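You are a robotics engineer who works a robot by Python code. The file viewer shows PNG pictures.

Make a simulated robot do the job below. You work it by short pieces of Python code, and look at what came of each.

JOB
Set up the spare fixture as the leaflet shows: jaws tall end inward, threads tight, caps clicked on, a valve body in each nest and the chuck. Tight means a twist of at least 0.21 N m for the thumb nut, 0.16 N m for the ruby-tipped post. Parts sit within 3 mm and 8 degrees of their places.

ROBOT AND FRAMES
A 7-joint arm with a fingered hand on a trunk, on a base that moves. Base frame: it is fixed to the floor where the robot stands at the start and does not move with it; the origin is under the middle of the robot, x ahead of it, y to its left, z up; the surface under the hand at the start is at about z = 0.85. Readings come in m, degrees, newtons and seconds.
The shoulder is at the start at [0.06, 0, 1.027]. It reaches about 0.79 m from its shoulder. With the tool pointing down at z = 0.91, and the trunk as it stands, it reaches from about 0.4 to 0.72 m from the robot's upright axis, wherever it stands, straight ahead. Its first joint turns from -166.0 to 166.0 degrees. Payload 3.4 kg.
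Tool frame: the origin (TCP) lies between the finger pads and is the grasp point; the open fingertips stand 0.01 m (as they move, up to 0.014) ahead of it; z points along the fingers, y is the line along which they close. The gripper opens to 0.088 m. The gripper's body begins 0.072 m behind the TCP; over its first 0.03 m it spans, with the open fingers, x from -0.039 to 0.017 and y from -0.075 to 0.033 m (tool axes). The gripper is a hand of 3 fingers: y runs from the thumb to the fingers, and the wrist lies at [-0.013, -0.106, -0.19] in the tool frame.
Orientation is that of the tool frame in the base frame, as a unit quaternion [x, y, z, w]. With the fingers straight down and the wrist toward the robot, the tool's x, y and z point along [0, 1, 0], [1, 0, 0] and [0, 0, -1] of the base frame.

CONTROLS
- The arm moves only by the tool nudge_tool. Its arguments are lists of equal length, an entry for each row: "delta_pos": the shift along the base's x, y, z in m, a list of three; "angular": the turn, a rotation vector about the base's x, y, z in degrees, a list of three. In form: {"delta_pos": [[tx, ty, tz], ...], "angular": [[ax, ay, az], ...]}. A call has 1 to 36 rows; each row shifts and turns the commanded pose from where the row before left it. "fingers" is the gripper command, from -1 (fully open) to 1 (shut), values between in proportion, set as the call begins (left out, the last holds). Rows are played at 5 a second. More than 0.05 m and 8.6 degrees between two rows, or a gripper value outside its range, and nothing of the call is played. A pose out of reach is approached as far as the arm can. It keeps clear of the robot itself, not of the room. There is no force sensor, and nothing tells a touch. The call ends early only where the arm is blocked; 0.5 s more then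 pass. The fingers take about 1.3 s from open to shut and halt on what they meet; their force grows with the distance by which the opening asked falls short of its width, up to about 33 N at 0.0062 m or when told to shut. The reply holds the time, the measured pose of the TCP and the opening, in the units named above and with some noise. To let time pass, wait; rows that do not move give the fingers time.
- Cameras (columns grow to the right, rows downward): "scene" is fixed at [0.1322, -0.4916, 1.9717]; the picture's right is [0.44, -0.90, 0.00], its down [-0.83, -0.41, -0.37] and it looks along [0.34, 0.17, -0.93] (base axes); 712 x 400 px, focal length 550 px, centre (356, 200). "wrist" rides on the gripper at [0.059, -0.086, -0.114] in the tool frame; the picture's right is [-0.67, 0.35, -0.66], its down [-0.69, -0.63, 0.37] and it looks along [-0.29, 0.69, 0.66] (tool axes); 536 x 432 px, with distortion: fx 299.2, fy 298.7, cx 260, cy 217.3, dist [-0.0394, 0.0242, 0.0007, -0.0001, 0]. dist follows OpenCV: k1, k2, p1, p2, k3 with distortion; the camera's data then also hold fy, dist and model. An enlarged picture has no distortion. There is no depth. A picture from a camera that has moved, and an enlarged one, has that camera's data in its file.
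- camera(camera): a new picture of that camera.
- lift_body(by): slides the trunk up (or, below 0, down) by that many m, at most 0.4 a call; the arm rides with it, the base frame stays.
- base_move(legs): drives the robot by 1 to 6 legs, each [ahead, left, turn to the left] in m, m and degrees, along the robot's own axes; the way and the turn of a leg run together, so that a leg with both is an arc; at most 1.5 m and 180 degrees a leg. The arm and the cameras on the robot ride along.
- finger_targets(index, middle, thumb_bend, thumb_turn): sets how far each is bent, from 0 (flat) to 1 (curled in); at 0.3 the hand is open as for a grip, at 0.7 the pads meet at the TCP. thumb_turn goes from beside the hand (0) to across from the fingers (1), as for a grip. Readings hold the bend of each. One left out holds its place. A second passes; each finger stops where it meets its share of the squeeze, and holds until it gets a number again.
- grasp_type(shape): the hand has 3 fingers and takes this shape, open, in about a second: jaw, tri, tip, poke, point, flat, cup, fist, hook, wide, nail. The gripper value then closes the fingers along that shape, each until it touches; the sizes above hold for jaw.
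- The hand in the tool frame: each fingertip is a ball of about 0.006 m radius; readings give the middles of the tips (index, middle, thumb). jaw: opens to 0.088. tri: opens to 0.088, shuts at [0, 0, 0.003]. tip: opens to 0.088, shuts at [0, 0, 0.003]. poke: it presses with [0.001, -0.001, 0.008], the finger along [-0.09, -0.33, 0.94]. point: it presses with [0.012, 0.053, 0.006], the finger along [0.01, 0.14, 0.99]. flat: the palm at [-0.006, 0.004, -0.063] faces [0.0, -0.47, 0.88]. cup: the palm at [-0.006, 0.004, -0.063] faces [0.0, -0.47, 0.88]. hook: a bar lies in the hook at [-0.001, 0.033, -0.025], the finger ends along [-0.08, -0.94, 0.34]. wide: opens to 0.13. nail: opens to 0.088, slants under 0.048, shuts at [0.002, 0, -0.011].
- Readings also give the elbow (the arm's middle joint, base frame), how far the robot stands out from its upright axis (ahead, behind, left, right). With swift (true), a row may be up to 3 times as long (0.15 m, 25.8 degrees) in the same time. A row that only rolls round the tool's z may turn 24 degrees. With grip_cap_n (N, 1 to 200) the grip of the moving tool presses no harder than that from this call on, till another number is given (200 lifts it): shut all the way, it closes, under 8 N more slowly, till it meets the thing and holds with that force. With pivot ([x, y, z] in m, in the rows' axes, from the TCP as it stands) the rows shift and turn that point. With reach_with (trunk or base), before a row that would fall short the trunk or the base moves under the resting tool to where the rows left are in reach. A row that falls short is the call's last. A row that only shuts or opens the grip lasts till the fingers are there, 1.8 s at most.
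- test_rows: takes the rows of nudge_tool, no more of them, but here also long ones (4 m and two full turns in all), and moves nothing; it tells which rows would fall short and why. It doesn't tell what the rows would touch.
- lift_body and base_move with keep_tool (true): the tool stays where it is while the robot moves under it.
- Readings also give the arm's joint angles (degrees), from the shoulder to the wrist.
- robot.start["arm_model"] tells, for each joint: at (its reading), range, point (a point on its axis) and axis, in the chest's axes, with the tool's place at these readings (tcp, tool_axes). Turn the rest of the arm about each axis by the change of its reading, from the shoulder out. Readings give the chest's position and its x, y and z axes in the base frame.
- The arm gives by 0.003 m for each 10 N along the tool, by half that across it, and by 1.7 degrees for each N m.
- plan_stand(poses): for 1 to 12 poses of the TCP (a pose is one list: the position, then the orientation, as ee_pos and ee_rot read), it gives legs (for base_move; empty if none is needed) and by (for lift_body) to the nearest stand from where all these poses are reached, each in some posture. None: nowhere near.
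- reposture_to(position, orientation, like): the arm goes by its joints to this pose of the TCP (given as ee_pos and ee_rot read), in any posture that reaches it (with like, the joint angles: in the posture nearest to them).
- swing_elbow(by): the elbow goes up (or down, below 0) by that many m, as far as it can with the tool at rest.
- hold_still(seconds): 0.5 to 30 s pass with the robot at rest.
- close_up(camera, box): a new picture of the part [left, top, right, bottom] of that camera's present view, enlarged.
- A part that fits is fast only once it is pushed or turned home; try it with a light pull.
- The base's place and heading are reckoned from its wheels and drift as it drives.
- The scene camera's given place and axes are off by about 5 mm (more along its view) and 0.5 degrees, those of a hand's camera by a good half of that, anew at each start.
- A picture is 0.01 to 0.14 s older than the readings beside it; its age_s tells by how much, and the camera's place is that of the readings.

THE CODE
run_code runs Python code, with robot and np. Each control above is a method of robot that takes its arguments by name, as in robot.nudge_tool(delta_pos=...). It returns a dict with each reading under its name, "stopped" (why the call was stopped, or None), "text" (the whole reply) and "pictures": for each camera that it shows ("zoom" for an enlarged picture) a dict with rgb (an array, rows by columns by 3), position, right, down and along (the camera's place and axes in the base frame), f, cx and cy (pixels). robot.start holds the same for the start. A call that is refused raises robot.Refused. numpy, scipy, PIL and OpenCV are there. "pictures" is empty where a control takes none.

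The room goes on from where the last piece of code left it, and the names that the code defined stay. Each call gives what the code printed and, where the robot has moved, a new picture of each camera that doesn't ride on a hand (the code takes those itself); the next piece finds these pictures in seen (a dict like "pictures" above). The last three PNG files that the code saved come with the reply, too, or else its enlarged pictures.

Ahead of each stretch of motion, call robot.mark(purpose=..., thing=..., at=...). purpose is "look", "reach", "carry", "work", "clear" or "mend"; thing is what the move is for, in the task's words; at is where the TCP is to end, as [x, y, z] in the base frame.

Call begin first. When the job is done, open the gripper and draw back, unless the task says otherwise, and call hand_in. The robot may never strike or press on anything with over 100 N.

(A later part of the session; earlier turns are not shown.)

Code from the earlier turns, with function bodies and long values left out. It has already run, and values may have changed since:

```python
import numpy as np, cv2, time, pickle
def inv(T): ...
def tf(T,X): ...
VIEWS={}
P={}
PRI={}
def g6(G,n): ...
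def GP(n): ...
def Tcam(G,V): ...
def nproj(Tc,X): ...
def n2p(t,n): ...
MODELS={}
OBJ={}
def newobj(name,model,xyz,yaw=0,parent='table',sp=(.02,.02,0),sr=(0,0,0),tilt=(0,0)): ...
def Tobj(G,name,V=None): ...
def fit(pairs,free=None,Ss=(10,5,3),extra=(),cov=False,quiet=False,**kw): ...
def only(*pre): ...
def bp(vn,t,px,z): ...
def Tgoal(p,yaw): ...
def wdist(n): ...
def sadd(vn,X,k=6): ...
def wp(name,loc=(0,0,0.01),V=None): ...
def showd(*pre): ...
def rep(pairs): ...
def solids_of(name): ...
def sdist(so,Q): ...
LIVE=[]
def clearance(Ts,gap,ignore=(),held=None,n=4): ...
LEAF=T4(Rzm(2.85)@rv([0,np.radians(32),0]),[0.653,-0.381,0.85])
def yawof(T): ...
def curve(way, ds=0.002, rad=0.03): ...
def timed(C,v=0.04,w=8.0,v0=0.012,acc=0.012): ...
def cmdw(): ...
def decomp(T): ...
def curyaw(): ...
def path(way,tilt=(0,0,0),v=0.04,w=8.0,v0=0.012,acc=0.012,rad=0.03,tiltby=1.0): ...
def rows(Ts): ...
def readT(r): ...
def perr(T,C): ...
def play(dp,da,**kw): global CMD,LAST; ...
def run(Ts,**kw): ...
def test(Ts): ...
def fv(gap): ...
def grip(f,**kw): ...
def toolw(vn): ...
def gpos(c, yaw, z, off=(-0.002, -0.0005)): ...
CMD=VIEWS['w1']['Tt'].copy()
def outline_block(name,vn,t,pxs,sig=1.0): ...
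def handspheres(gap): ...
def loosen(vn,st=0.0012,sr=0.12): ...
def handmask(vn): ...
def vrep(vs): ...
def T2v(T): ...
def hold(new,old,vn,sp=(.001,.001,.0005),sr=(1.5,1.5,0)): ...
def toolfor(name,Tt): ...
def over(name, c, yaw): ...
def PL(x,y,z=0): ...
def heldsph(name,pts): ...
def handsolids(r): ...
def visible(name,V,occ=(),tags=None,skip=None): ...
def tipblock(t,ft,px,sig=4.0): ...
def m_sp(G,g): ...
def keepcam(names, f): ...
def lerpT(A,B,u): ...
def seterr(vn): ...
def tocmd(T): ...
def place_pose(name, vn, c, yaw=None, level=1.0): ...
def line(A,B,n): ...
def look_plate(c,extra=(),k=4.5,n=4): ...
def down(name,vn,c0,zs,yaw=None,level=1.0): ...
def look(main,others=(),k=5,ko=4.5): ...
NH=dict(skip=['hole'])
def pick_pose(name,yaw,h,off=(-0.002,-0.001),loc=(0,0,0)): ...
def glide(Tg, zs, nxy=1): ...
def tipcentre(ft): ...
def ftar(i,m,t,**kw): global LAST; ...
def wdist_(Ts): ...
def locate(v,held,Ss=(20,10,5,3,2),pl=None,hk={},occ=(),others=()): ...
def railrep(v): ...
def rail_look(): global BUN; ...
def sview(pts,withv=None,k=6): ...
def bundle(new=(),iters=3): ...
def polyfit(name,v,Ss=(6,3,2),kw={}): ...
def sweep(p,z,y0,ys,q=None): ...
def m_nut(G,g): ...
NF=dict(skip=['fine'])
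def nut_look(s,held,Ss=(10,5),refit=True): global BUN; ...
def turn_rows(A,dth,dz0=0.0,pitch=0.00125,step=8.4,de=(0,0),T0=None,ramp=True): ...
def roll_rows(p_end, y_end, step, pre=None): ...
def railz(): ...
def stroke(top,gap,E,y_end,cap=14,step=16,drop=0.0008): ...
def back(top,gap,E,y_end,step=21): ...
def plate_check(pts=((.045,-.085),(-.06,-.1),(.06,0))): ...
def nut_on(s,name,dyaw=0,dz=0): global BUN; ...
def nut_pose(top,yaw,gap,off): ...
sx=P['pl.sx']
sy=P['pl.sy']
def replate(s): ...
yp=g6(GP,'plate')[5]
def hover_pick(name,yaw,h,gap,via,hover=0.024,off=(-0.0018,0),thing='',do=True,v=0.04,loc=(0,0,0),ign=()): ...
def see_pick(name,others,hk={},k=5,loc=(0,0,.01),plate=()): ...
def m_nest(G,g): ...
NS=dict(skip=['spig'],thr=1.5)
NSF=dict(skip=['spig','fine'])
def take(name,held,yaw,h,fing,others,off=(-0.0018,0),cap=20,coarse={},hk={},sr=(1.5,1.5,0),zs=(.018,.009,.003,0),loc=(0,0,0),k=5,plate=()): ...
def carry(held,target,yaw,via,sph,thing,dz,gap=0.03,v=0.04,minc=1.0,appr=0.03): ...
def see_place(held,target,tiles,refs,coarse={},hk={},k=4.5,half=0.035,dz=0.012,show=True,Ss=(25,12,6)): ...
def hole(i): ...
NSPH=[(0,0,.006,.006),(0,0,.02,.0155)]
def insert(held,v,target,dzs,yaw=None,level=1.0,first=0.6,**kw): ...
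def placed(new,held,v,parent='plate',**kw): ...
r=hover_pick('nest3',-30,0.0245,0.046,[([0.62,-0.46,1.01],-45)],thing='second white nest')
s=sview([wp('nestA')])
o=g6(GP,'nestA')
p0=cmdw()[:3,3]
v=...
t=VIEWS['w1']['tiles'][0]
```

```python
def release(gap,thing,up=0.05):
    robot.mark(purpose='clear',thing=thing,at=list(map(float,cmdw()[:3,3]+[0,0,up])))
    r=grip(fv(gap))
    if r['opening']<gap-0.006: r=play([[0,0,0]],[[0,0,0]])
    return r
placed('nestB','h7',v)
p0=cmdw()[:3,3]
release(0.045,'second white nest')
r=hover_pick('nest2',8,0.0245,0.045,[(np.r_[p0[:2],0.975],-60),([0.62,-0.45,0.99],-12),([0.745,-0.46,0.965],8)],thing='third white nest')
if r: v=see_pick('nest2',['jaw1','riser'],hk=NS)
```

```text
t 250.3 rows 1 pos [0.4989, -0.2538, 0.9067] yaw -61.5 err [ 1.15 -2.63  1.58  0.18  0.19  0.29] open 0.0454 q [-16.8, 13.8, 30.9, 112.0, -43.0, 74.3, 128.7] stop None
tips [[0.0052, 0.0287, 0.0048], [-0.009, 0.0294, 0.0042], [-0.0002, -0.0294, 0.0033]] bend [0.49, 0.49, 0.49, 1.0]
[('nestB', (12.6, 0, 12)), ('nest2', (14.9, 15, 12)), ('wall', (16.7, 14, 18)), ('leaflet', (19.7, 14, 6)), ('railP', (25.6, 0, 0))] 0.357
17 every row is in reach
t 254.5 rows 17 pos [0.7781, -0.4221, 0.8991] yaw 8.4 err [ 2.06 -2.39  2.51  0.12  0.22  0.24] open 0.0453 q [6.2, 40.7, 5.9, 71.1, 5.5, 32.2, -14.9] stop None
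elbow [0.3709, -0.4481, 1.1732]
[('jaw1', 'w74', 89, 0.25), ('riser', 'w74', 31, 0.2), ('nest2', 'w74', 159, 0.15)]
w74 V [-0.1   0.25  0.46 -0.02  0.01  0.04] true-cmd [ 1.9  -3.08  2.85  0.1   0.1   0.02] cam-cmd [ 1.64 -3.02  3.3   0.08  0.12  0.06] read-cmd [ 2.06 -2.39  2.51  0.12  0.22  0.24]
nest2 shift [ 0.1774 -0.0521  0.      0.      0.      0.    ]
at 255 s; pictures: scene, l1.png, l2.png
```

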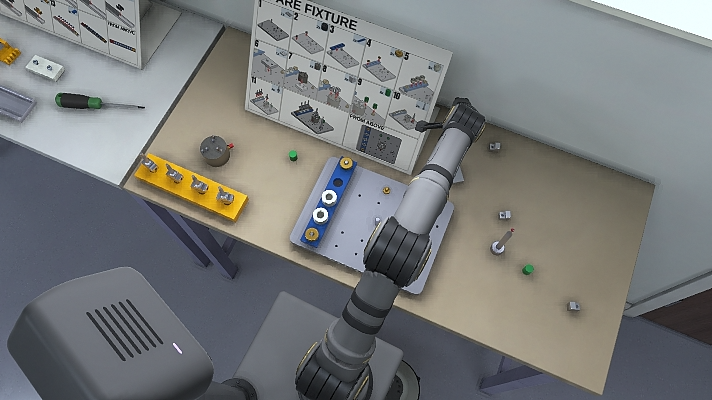

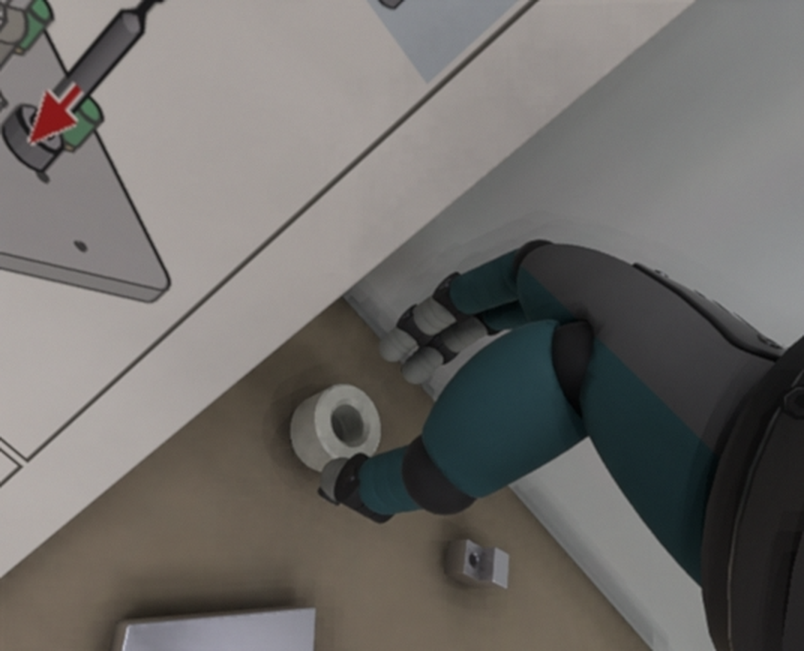

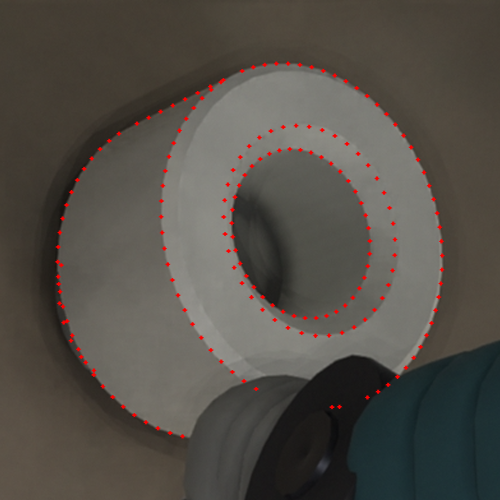

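```python
t=VIEWS['w74']['tiles'][0]
print('leaflet edge px (1.5x)',n2p(t,nproj(Tcam(GP,VIEWS['w74']),tf(LEAF,[[0,0,z] for z in (0.05,0.1,0.15,0.2)])))*1.5)
take('nest2','h8',8,0.0245,(0.595,0.595,0.63),['jaw1','riser'],coarse=NSF,hk=NS,off=(-0.0015,-0.001))
p0=cmdw()[:3,3]
carry('h8',hole(1)+[0,0,0.005],-62,[([p0[0]-.012,p0[1]-.012,0.95],8),([0.62,-0.44,0.99],-10)],NSPH,'third white nest',0.016,gap=0.026)
v=see_place('h8',hole(1),[hole(0),PL(sx,sy,.04),PL(.045,.03),PL(.078,-.02,.01),PL(.07,.145)],['railP'],coarse=NSF,hk=NS)
```

```text
leaflet edge px (1.5x) [[-48.568  614.1325]
 [137.7885 456.2714]
 [380.4388 250.7242]
 [709.4282 -27.9602]]
descent [  0.5097   0.1722 -24.8491  -0.1001  -0.1043  -0.0231]
t 256.0 rows 4 pos [0.7779, -0.4212, 0.8739] yaw 8.4 err [ 1.33 -1.67  2.16  0.22  0.33  0.26] open 0.0453 q [6.4, 42.6, 6.2, 72.8, 5.7, 28.6, -15.4] stop None
t 257.2 open 0.0202 tips [[0.0052, 0.0182, 0.0024], [-0.0097, 0.0197, 0.0027], [0.0024, -0.0173, 0.0029]] bend [0.59, 0.59, 0.62, 1.0] centre [-4.05  1.07] 19.47
[('jaw1', 'w75', 84, 0.25), ('riser', 'w75', 33, 0.25)]
w75 V [-0.11  1.    0.57 -0.01 -0.    0.06] true-cmd [ 1.34 -3.01  2.35  0.22  0.22  0.07] cam-cmd [ 0.35 -3.04  2.92  0.22  0.23  0.13] read-cmd [ 1.13 -1.67  2.06  0.22  0.33  0.26]
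('nest2c', 'w75') n 108 / 149 med|r| 0.54 px inl 0.74
moved by grip [ 2.1353 -0.8277  0.      0.      0.      0.    ]
h8 [  1.5805  -2.8257 -23.9905  -0.135   -0.097   -8.0474]
[('railP', (3.0, 15, 47)), ('nestB', (13.3, 15, 48)), ('nutF', (15.4, 15, 0)), ('table', (20.5, 0, 47)), ('plate', (23.0, 15, 0))] 0.369
17 every row is in reach
t 261.1 rows 17 pos [0.5433, -0.249, 0.9235] yaw -61.4 err [ 1.25 -0.82  1.28  0.34  0.02  0.4 ] open 0.0199 q [-26.7, 19.0, 16.9, 100.3, -42.1, 76.8, 120.5] stop None
[[0.0046, 0.0179, 0.0029], [-0.0097, 0.0197, 0.0027], [0.0024, -0.0173, 0.0029]] elbow [0.2785, -0.3677, 1.2343]
[('plate', 'w76', 138, 0.33), ('railP', 'w76', 48, 0.22)]
w76 V [-0.45 -0.44 -0.35  0.05 -0.02  0.  ] true-cmd [ 1.31 -1.9   1.45  0.33  0.1   0.33] cam-cmd [ 1.93 -2.07  1.1   0.3   0.06  0.33] read-cmd [ 1.25 -0.82  1.28  0.34  0.02  0.4 ]
('h8', 'w76') n 126 / 145 med|r| 0.19 px inl 0.89
h8 [  1.5887  -3.7428 -23.8221  -2.1162  -1.1166  -8.0474]
held - target [-0.7142  0.4846  4.605 ] yaw -69.70 tilt [-1.6593  1.4301]
at 261 s; pictures: scene, l1.png, l2.png
```

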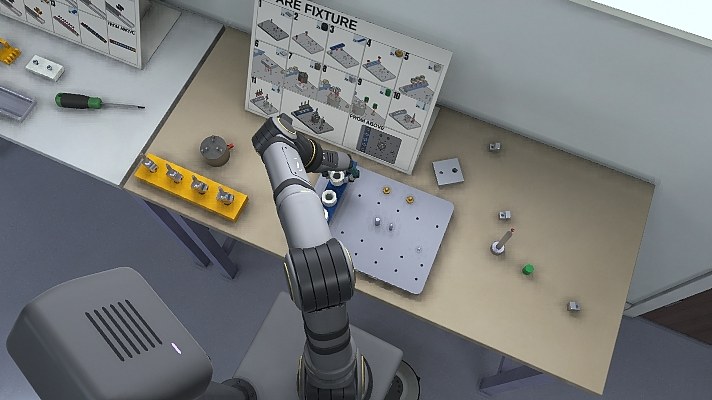

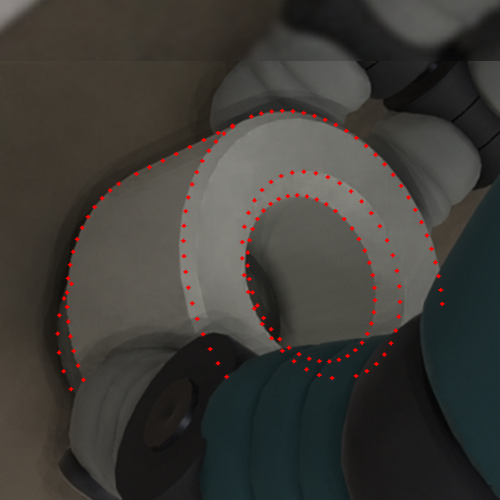

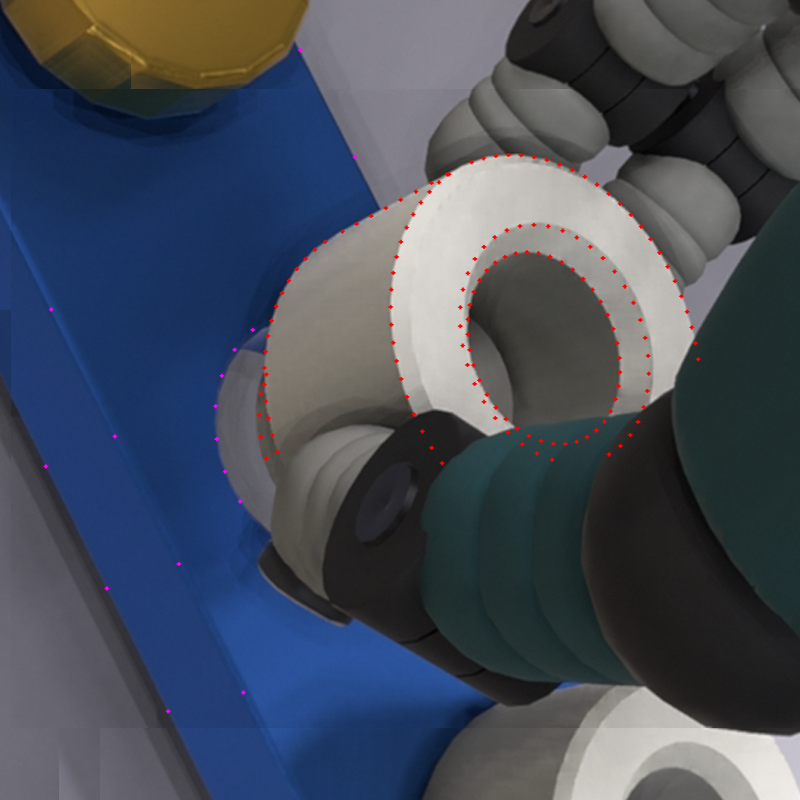

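```python
insert('h8',v,hole(1),[.003,.0005,-.002,-.0055,-.009,-.0115,-.0125],first=1.0)
v=see_place('h8',hole(1)-[0,0,P['ne.z0']],[hole(0),PL(sx,sy,.04),PL(.045,.03),PL(.078,-.02,.01)],['railP'],coarse=NSF,hk=NS,dz=0.02,Ss=(10,6))
```

```text
t 262.8 rows 7 pos [0.5425, -0.2515, 0.9087] yaw -61.3 err [ 0.32 -2.15  3.45 -0.07 -0.24  0.48] open 0.0199 q [-26.6, 18.7, 16.5, 103.8, -43.2, 72.5, 123.8] stop None
[[0.0046, 0.0179, 0.0029], [-0.009, 0.0183, 0.0025], [0.0024, -0.0173, 0.0029]]
[('plate', 'w77', 124, 0.37), ('railP', 'w77', 41, 0.26)]
w77 V [-0.59  0.33  1.27  0.06 -0.02  0.01] true-cmd [ 0.87 -2.64  3.03 -0.04 -0.18  0.36] cam-cmd [ 1.2  -2.1   4.33 -0.08 -0.23  0.37] read-cmd [ 0.32 -2.15  3.45 -0.07 -0.24  0.48]
('h8', 'w77') n 124 / 145 med|r| 0.18 px inl 0.91
h8 [  1.2681  -3.659  -23.5163  -2.1347  -0.8045  -8.0474]
held - target [-0.4126 -0.584   0.4675] yaw -69.65 tilt [-0.0976 -0.1125]
at 263 s; pictures: scene, l2.png
```

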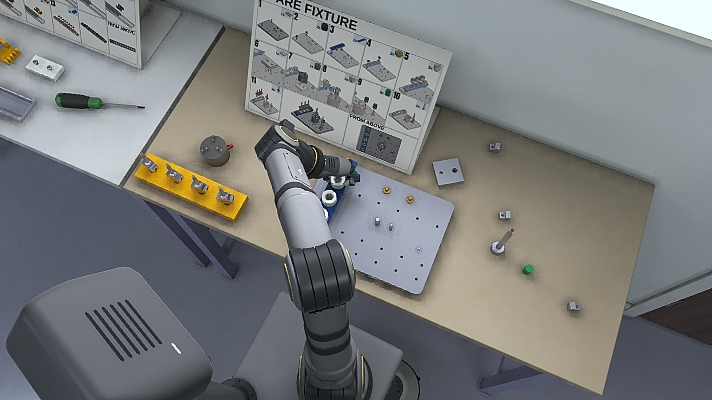

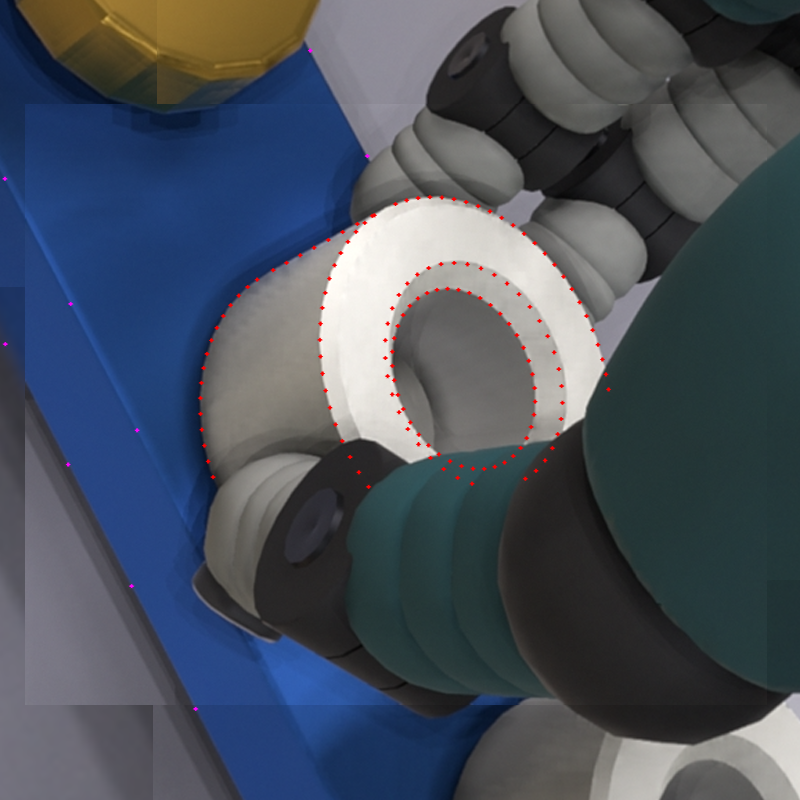

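```python
placed('nestC','h8',v); release(0.045,'third white nest')
import inspect
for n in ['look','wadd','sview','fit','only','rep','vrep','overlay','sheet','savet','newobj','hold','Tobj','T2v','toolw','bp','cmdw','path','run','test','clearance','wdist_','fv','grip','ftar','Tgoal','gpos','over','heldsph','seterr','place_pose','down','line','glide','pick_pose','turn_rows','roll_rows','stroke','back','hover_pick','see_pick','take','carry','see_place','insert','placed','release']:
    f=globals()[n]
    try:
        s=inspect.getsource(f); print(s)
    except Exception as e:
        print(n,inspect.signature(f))
print(LIVE); print(NH,NS,NSF,NF)
```

```text
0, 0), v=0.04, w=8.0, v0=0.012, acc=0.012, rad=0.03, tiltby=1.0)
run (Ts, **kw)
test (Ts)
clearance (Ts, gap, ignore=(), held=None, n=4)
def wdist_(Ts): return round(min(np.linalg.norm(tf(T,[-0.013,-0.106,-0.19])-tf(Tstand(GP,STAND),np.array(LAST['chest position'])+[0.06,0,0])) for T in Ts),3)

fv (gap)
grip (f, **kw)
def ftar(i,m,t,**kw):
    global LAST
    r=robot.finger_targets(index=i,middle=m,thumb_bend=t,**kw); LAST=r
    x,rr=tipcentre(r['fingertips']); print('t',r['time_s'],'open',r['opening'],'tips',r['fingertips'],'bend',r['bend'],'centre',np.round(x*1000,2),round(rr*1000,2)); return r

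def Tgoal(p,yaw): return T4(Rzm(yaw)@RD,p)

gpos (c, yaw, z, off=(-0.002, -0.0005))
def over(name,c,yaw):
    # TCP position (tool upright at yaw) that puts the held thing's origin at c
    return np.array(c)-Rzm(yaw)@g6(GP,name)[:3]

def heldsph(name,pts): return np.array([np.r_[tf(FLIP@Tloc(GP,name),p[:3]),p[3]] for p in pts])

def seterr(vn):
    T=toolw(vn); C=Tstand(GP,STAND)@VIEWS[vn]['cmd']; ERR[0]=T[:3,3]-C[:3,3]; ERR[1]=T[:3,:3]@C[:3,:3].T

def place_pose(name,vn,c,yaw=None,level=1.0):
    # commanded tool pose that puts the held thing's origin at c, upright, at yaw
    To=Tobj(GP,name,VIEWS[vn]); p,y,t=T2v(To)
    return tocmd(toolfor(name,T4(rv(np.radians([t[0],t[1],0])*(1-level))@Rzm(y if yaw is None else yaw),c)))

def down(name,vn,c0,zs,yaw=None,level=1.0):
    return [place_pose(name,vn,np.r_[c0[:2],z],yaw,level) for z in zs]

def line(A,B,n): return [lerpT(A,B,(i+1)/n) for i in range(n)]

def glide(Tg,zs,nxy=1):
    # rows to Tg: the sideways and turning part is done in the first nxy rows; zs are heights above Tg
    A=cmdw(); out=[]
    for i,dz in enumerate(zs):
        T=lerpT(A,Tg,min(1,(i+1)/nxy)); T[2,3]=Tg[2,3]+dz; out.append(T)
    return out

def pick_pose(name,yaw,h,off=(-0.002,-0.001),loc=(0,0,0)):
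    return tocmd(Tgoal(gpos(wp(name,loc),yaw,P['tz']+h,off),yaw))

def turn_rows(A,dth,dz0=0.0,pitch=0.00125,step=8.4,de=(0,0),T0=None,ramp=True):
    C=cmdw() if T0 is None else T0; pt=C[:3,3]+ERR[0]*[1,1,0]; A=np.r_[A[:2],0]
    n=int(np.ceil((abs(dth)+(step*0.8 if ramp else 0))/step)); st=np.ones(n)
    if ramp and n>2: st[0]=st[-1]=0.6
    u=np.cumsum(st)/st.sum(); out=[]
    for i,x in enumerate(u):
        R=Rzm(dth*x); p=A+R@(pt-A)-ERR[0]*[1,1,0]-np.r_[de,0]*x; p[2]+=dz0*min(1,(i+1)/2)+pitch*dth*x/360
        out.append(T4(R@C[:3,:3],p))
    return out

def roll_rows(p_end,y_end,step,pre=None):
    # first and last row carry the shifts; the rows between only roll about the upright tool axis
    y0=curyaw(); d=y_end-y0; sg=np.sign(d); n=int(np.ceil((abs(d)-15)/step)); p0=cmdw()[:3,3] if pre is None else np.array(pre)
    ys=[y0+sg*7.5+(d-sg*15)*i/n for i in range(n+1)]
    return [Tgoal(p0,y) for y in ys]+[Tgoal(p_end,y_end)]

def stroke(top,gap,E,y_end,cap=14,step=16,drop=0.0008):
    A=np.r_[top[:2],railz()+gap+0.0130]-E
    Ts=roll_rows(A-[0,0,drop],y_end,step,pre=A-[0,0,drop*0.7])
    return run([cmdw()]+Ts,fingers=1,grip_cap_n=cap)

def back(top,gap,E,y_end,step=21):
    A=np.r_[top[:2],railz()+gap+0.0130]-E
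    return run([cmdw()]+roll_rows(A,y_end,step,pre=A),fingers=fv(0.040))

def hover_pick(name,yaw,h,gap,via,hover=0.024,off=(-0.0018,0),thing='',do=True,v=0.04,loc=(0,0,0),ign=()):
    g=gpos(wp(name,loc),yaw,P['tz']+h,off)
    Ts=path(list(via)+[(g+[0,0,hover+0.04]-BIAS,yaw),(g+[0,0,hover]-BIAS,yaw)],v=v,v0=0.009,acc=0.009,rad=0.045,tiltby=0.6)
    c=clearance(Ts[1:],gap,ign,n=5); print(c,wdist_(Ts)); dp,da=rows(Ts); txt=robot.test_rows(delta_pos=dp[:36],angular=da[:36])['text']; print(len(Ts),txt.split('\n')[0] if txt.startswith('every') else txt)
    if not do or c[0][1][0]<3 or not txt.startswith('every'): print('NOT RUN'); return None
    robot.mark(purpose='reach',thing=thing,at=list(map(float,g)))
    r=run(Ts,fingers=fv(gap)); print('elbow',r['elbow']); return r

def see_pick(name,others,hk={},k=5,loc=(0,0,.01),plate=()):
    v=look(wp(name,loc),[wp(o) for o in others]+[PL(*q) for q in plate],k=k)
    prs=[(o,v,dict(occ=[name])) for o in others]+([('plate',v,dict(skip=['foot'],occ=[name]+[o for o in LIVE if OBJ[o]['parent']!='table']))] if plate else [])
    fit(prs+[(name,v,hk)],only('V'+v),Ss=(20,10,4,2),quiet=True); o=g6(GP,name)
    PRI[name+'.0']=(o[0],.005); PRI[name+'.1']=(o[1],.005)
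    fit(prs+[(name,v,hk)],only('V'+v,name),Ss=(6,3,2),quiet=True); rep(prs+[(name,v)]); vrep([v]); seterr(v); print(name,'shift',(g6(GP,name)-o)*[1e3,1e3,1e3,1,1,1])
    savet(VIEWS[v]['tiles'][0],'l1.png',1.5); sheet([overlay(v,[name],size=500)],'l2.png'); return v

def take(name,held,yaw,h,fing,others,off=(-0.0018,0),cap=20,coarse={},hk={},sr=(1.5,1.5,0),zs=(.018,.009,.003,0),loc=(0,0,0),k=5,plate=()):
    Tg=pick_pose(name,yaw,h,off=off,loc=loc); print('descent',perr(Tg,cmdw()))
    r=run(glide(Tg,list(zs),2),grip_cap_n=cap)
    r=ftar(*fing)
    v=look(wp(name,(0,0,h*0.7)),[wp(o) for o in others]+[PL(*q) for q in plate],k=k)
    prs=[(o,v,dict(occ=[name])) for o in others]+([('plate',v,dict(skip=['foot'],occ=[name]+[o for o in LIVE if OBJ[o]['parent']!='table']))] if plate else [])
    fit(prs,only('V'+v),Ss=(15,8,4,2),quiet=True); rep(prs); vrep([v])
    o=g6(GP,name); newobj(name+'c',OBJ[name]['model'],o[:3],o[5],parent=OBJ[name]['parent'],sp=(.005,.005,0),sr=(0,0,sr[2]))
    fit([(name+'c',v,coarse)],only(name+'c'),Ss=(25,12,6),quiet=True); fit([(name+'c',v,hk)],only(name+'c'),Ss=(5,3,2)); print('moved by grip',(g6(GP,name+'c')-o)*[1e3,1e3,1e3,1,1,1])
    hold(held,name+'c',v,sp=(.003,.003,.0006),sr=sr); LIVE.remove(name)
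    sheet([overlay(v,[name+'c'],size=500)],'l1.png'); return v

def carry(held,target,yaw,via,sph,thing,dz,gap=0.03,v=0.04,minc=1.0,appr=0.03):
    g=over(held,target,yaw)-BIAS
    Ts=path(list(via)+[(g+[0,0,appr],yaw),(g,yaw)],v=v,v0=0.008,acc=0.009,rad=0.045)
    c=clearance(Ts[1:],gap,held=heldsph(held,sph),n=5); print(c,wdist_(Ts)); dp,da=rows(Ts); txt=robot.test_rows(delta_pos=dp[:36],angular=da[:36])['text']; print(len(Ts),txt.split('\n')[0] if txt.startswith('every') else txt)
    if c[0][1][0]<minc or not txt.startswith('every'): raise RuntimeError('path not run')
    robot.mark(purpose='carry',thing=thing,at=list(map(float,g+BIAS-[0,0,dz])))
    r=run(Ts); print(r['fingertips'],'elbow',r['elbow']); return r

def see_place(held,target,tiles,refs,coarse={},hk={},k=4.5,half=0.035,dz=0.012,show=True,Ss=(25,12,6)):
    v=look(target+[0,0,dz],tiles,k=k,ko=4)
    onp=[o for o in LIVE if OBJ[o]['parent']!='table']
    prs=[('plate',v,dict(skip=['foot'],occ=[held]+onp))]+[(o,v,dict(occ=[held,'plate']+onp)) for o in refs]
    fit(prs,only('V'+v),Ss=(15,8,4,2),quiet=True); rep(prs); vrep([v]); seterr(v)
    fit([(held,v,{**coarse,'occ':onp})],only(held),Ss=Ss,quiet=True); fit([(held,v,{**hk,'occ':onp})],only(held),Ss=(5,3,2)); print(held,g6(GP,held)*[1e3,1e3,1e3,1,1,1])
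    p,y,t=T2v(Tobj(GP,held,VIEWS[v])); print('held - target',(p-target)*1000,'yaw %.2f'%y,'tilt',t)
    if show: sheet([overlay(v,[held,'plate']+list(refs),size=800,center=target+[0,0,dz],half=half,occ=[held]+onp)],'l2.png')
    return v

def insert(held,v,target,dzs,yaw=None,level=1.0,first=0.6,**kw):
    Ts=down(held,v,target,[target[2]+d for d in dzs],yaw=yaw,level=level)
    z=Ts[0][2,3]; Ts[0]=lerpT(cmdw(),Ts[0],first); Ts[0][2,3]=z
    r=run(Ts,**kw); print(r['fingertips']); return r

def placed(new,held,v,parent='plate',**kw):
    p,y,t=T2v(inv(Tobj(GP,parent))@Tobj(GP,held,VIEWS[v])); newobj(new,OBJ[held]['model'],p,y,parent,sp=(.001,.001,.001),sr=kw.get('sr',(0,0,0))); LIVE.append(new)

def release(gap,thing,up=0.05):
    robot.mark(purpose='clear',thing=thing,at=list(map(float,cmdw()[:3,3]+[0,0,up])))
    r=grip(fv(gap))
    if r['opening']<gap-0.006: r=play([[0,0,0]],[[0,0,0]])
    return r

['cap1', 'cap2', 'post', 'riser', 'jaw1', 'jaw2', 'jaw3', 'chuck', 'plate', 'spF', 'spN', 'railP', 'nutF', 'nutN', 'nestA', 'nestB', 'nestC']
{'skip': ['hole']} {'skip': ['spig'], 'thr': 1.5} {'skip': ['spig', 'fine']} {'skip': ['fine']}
at 264 s; pictures: scene
```

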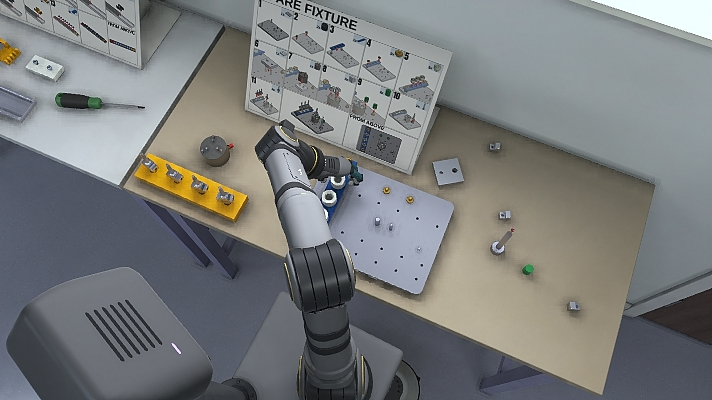

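```python
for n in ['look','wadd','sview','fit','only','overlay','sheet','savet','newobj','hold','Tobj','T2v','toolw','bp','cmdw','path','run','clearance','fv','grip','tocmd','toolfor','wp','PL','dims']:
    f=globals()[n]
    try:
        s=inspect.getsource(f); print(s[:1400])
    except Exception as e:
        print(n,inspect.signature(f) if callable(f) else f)
print(list(MODELS))
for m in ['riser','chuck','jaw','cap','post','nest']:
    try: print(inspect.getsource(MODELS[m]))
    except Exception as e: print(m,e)
r=robot.close_up(camera='scene',box=[240,30,460,180]); 
from PIL import Image
Image.fromarray(r['pictures']['zoom']['rgb']).save('l1.png')
```

```text
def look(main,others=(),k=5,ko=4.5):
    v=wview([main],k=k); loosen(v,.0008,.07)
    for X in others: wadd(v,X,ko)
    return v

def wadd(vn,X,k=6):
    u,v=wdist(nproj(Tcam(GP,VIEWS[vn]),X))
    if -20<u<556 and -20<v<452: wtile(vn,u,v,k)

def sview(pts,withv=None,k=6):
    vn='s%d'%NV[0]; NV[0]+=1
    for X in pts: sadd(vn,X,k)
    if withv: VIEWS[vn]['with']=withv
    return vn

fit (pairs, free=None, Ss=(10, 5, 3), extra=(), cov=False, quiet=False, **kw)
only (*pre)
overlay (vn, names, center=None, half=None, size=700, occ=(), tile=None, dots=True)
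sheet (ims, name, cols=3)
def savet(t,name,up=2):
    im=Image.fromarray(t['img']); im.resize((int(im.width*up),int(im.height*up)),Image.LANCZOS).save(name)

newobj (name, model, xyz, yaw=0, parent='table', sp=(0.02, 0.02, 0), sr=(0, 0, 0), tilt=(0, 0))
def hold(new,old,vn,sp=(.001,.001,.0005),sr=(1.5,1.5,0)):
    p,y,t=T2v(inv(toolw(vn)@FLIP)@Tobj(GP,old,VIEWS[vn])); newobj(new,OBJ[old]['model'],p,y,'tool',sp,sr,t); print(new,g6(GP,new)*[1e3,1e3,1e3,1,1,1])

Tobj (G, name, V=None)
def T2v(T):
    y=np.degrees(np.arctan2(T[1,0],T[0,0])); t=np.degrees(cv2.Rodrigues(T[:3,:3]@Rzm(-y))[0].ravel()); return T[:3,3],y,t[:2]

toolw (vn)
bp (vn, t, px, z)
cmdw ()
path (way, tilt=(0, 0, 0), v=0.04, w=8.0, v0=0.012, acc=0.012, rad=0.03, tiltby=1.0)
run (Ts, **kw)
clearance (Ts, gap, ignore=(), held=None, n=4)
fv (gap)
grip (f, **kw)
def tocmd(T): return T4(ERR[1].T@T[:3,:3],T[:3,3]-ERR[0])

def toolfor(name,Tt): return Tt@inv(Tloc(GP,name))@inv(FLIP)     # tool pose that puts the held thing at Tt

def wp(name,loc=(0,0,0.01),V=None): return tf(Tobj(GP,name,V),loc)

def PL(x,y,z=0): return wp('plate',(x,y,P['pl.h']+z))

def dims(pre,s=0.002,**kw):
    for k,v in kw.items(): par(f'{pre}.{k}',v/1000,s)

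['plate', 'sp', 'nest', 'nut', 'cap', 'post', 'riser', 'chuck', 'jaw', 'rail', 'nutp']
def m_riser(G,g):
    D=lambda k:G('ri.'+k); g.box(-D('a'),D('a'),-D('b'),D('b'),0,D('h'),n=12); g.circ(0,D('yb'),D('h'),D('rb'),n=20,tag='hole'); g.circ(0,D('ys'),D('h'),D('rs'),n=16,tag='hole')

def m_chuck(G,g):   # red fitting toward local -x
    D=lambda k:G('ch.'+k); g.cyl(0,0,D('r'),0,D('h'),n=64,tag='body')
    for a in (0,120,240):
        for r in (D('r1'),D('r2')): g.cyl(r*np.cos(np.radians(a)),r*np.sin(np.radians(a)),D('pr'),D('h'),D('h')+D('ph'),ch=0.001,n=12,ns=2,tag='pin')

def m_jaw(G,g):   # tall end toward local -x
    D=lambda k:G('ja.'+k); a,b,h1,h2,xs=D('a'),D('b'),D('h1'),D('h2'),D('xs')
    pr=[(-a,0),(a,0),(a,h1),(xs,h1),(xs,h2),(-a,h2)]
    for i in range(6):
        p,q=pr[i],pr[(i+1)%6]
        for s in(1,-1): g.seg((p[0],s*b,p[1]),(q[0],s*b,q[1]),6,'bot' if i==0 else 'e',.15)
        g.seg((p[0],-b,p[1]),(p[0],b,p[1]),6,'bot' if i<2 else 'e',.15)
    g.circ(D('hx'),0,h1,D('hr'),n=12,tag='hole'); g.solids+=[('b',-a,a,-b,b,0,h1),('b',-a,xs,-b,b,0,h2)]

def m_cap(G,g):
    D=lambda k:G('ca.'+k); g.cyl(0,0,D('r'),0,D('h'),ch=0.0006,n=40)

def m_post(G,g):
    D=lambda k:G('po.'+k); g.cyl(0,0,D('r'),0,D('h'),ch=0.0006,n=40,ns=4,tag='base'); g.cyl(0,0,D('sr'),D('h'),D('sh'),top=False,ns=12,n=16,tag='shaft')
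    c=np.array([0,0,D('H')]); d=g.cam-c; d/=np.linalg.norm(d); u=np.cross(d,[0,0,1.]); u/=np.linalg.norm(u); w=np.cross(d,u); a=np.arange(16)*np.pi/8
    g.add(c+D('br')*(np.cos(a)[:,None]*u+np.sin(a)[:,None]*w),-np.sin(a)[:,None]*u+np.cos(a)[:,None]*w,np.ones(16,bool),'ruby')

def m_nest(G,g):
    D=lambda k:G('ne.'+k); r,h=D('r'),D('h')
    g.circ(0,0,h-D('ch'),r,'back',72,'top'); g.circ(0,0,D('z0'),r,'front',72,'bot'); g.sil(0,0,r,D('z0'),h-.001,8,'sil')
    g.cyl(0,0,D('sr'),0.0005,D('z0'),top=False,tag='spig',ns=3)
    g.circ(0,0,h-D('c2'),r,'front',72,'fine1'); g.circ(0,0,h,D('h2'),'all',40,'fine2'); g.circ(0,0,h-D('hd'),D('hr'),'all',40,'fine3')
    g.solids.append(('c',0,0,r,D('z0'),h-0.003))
at 264 s; pictures: l1.png
```

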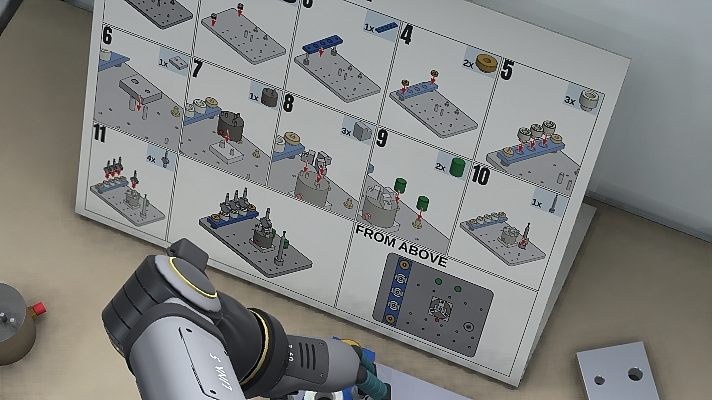

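```python
def zoom(box,name,up=1.5):
    r=robot.close_up(camera='scene',box=box); im=Image.fromarray(r['pictures']['zoom']['rgb']); im.resize((int(im.width*up),int(im.height*up)),Image.LANCZOS).save(name); return r
zoom([248,42,366,108],'l1.png',1.8); zoom([262,88,380,154],'l2.png',1.8); zoom([325,105,443,171],'l3.png',1.8)
print({k:round(P[k]*1000,2) for k in P if k[:3] in('ri.','ch.','ja.','ca.','po.','pl.','ne.')})
```

```text
{'pl.h': np.float64(17.54), 'pl.a': np.float64(109.65), 'pl.b': np.float64(149.82), 'pl.x1': np.float64(45.11), 'pl.x2': np.float64(-47.91), 'pl.x3': np.float64(-79.93), 'pl.y0': np.float64(50.02), 'pl.dy': np.float64(45.03), 'pl.hr': np.float64(3.04), 'pl.sx': np.float64(87.96), 'pl.sy': np.float64(100.11), 'pl.sr': np.float64(3.7), 'pl.sh': np.float64(44.84), 'pl.pby': np.float64(-10.08), 'pl.psy': np.float64(-41.09), 'pl.px': np.float64(0.05), 'pl.pbr': np.float64(5.44), 'pl.psr': np.float64(3.4), 'pl.ph': np.float64(28.08), 'pl.qx': np.float64(-19.9), 'pl.qy': np.float64(-112.03), 'pl.qr': np.float64(2.92), 'pl.qh': np.float64(8.69), 'pl.nx': np.float64(78.06), 'pl.ny1': np.float64(0.0), 'pl.ny2': np.float64(-55.04), 'pl.nr': np.float64(3.84), 'pl.nh': np.float64(16.14), 'pl.nb': np.float64(4.43), 'ne.r': np.float64(15.48), 'ne.h': np.float64(29.07), 'ne.z0': np.float64(11.07), 'ne.sr': np.float64(9.46), 'ne.hr': np.float64(7.65), 'ne.ch': np.float64(0.43), 'ca.r': np.float64(8.85), 'ca.h': np.float64(21.47), 'po.r': np.float64(13.76), 'po.h': np.float64(17.41), 'po.sr': np.float64(5.96), 'po.sh': np.float64(104.92), 'po.H': np.float64(127.46), 'po.br': np.float64(3.29), 'ri.a': np.float64(28.83), 'ri.b': np.float64(28.81), 'ri.h': np.float64(13.12), 'ri.yb': np.float64(14.86), 'ri.ys': np.float64(-16.19), 'ri.rb': np.float64(5.84), 'ri.rs':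 np.float64(3.86), 'ch.r': np.float64(28.81), 'ch.h': np.float64(41.71), 'ch.r1': np.float64(13.51), 'ch.r2': np.float64(23.52), 'ch.pr': np.float64(2.45), 'ch.ph': np.float64(8.72), 'ja.a': np.float64(10.53), 'ja.b': np.float64(7.31), 'ja.h1': np.float64(12.5), 'ja.h2': np.float64(20.4), 'ja.xs': np.float64(-0.17), 'ja.hx': np.float64(4.91), 'ja.hr': np.float64(3.47), 'ne.c2': np.float64(0.46), 'ne.h2': np.float64(9.46), 'ne.hd': np.float64(1.46)}
at 264 s; pictures: l1.png, l2.png, l3.png
```

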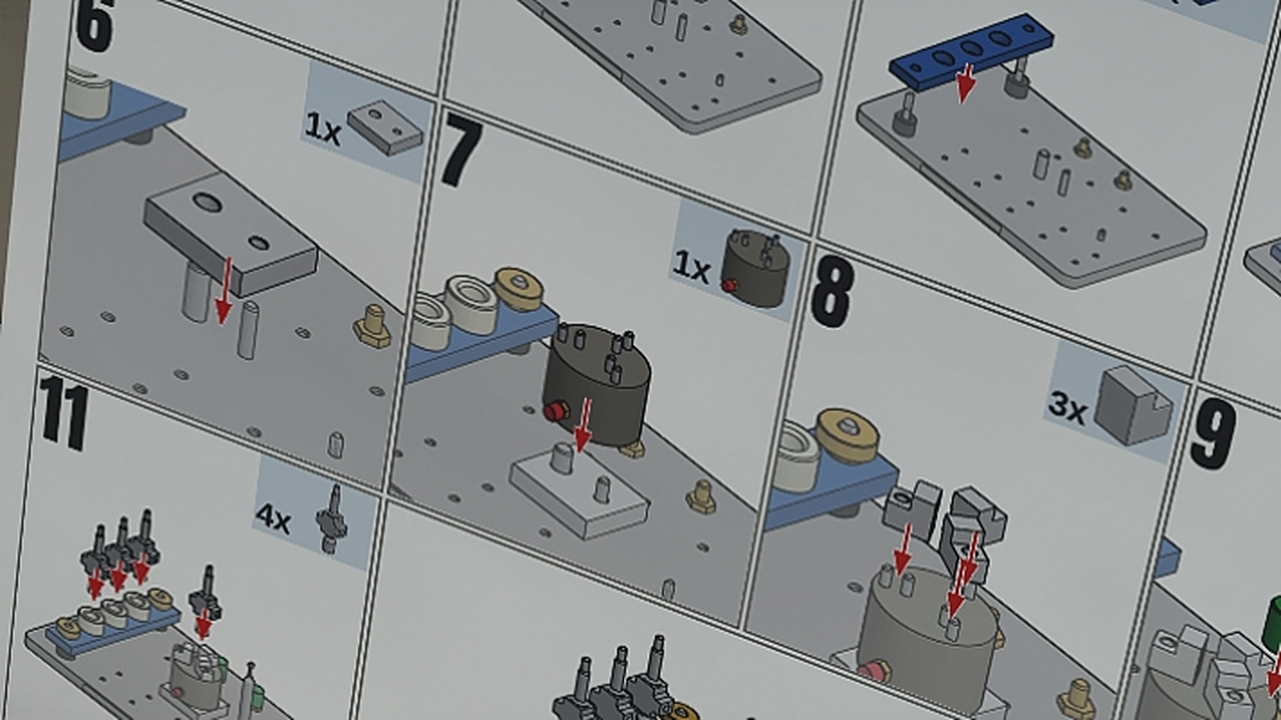

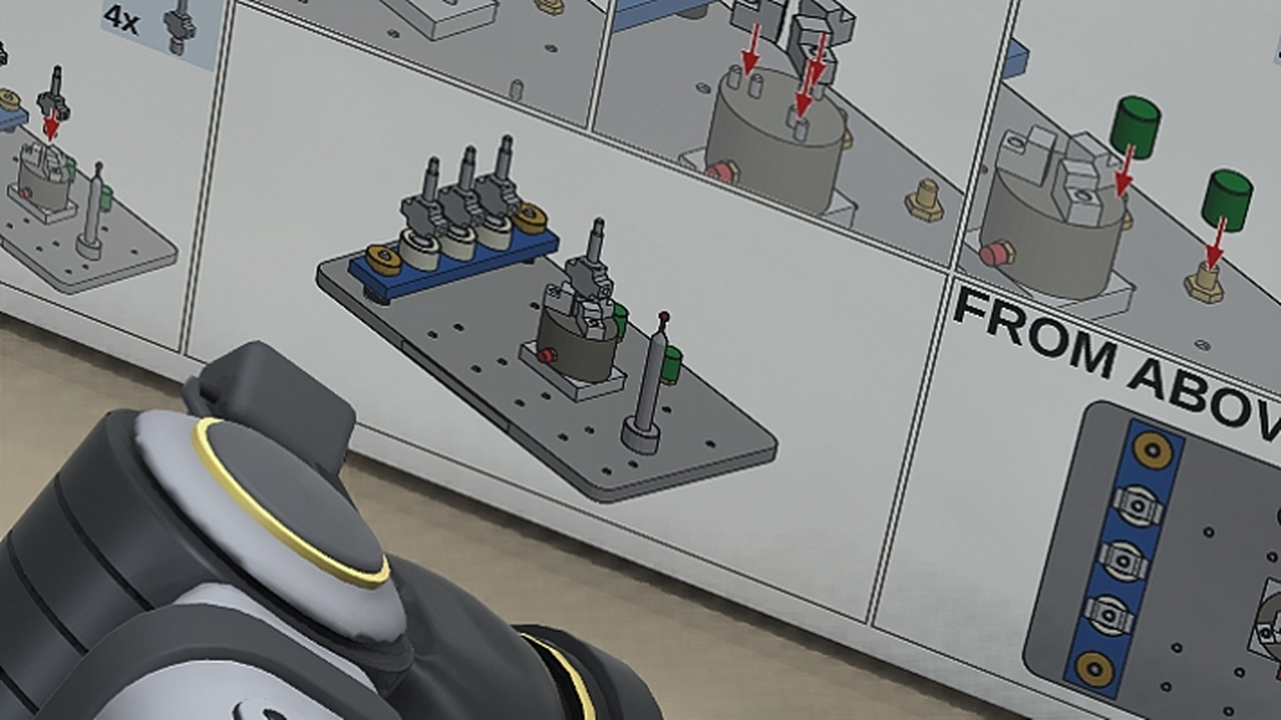

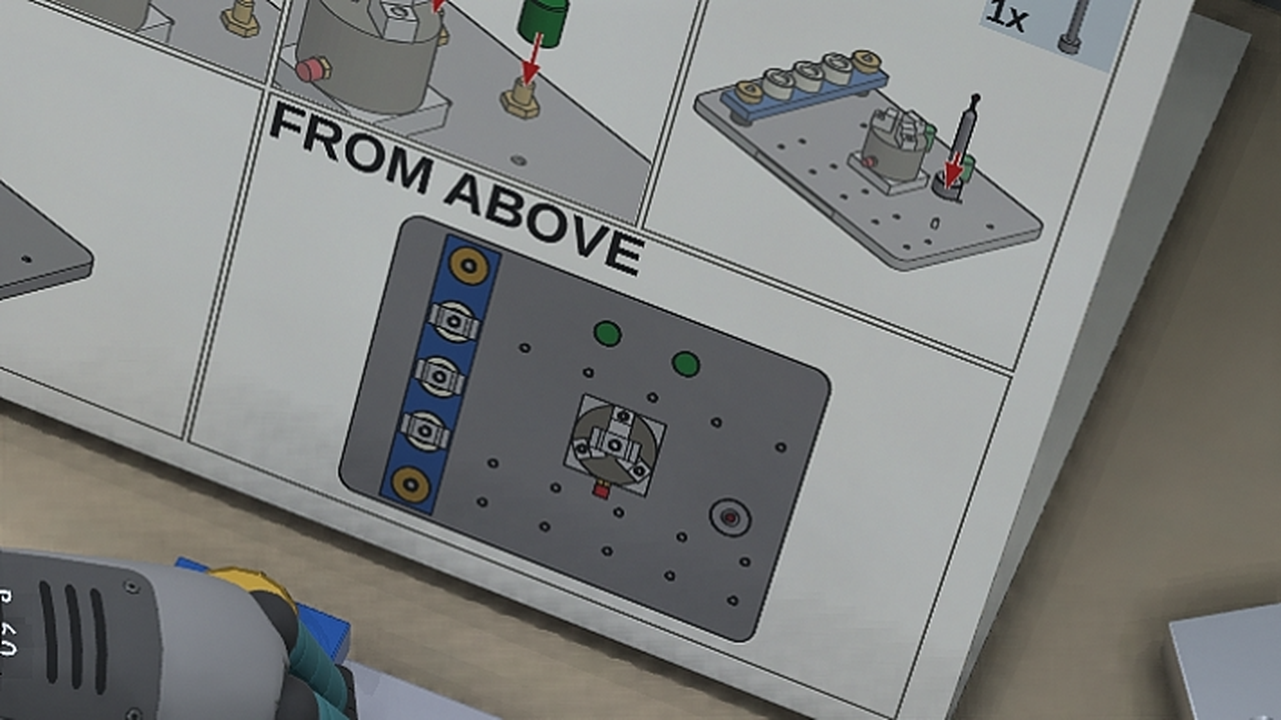

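```python
c=cmdw()[:3,3]; print(c, wp('riser'), g6(GP,'riser'))
yr=g6(GP,'riser')[5]; print(yr, yr+90)
hover_pick('riser',yr+90,0.0108,0.078,[(c+[0,0,0.045],-61),(np.array([0.60,-0.36,0.965]),-57)],thing='riser plate',do=False)
for dy in (0,):
    T=Tgoal(gpos(wp('riser'),yr+90,P['tz']+0.0108),yr+90); print(clearance([T],0.078,('riser',),n=6), wdist_([T]))
    T=Tgoal(PL(0,-0.025,0.0108),yp+90); print(clearance([T],0.078,('riser',),n=6), wdist_([T]))
```

```text
[ 0.5457 -0.248   0.9049] [ 0.6908 -0.4533  0.8596] [   0.6908   -0.4533    0.        0.        0.     -142.9362]
-142.93616963953795 -52.93616963953795
[('riser', (14.8, 10, 0)), ('table', (23.0, 10, 24)), ('nestC', (24.9, 0, 12)), ('nutF', (26.2, 0, 0)), ('leaflet', (27.2, 10, 24))] 0.411
12 every row is in reach
NOT RUN
[('table', (1.0, 0, 24)), ('leaflet', (16.9, 0, 43)), ('plate', (37.6, 0, 27)), ('jaw1', (58.5, 0, 4)), ('jaw2', (103.2, 0, 17)), ('wall', (110.1, 0, 6))] 0.444
[('plate', (1.0, 0, 24)), ('table', (18.5, 0, 24)), ('railP', (49.6, 0, 17)), ('nestB', (51.5, 0, 6)), ('nestC', (55.4, 0, 18)), ('nestA', (57.6, 0, 6))] 0.357
at 264 s; pictures: scene
```

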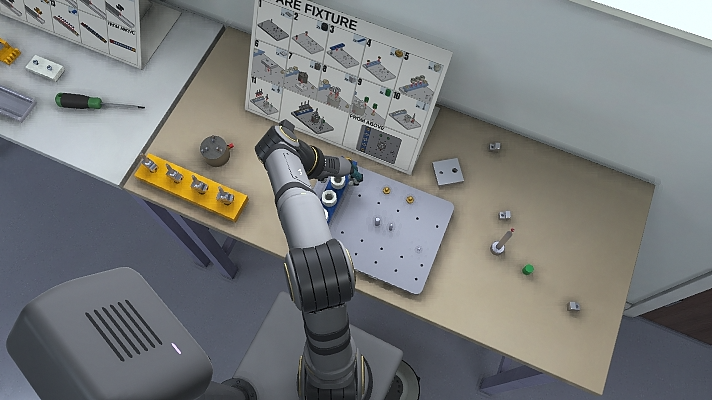

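```python
r=hover_pick('riser',yr+90,0.0108,0.078,[(c+[0,0,0.045],-61),(np.array([0.60,-0.36,0.965]),-57)],thing='riser plate')
PRI['riser.5']=(g6(GP,'riser')[5],3.0)
v=see_pick('riser',['jaw1','jaw2'],plate=[(.078,-.055,.005),(.045,-.085)])
```

```text
[('riser', (14.8, 10, 0)), ('table', (23.0, 10, 24)), ('nestC', (24.9, 0, 12)), ('nutF', (26.2, 0, 0)), ('leaflet', (27.2, 10, 24))] 0.411
12 every row is in reach
t 267.0 rows 12 pos [0.6908, -0.4538, 0.8845] yaw -52.2 err [ 2.48 -3.39  1.71  0.34  0.05  0.55] open 0.0778 q [-2.4, 29.1, 5.4, 92.6, -47.6, 48.0, 88.9] stop None
elbow [0.3334, -0.4188, 1.21]
Traceback (most recent call last):
  File "code32", line 13, in look
    v=wview([main],k=k); loosen(v,.0008,.07)
  File "code18", line 20, in wview
    wtile(vn,268,216,1.0) if base else None
    ~~~~~^^^^^^^^^^^^^^^^
  File "code10", line 32, in wtile
    return addtile(vn,zoom('wrist',[int(round(l)),int(round(t)),int(round(l+w)),int(round(t+h))]),'wrist')
                      ~~~~^^^^^^^^^^^^^^^^^^^^^^^^^^^^^^^^^^^^^^^^^^^^^^^^^^^^^^^^^^^^^^^^^^^^^^^
  File "code92", line 2, in zoom
    r=robot.close_up(camera='scene',box=box); im=Image.fromarray(r['pictures']['zoom']['rgb']); im.resize((int(im.width*up),int(im.height*up)),Image.LANCZOS).save(name); return r
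Refused: box could not be read
at 267 s; pictures: scene
```

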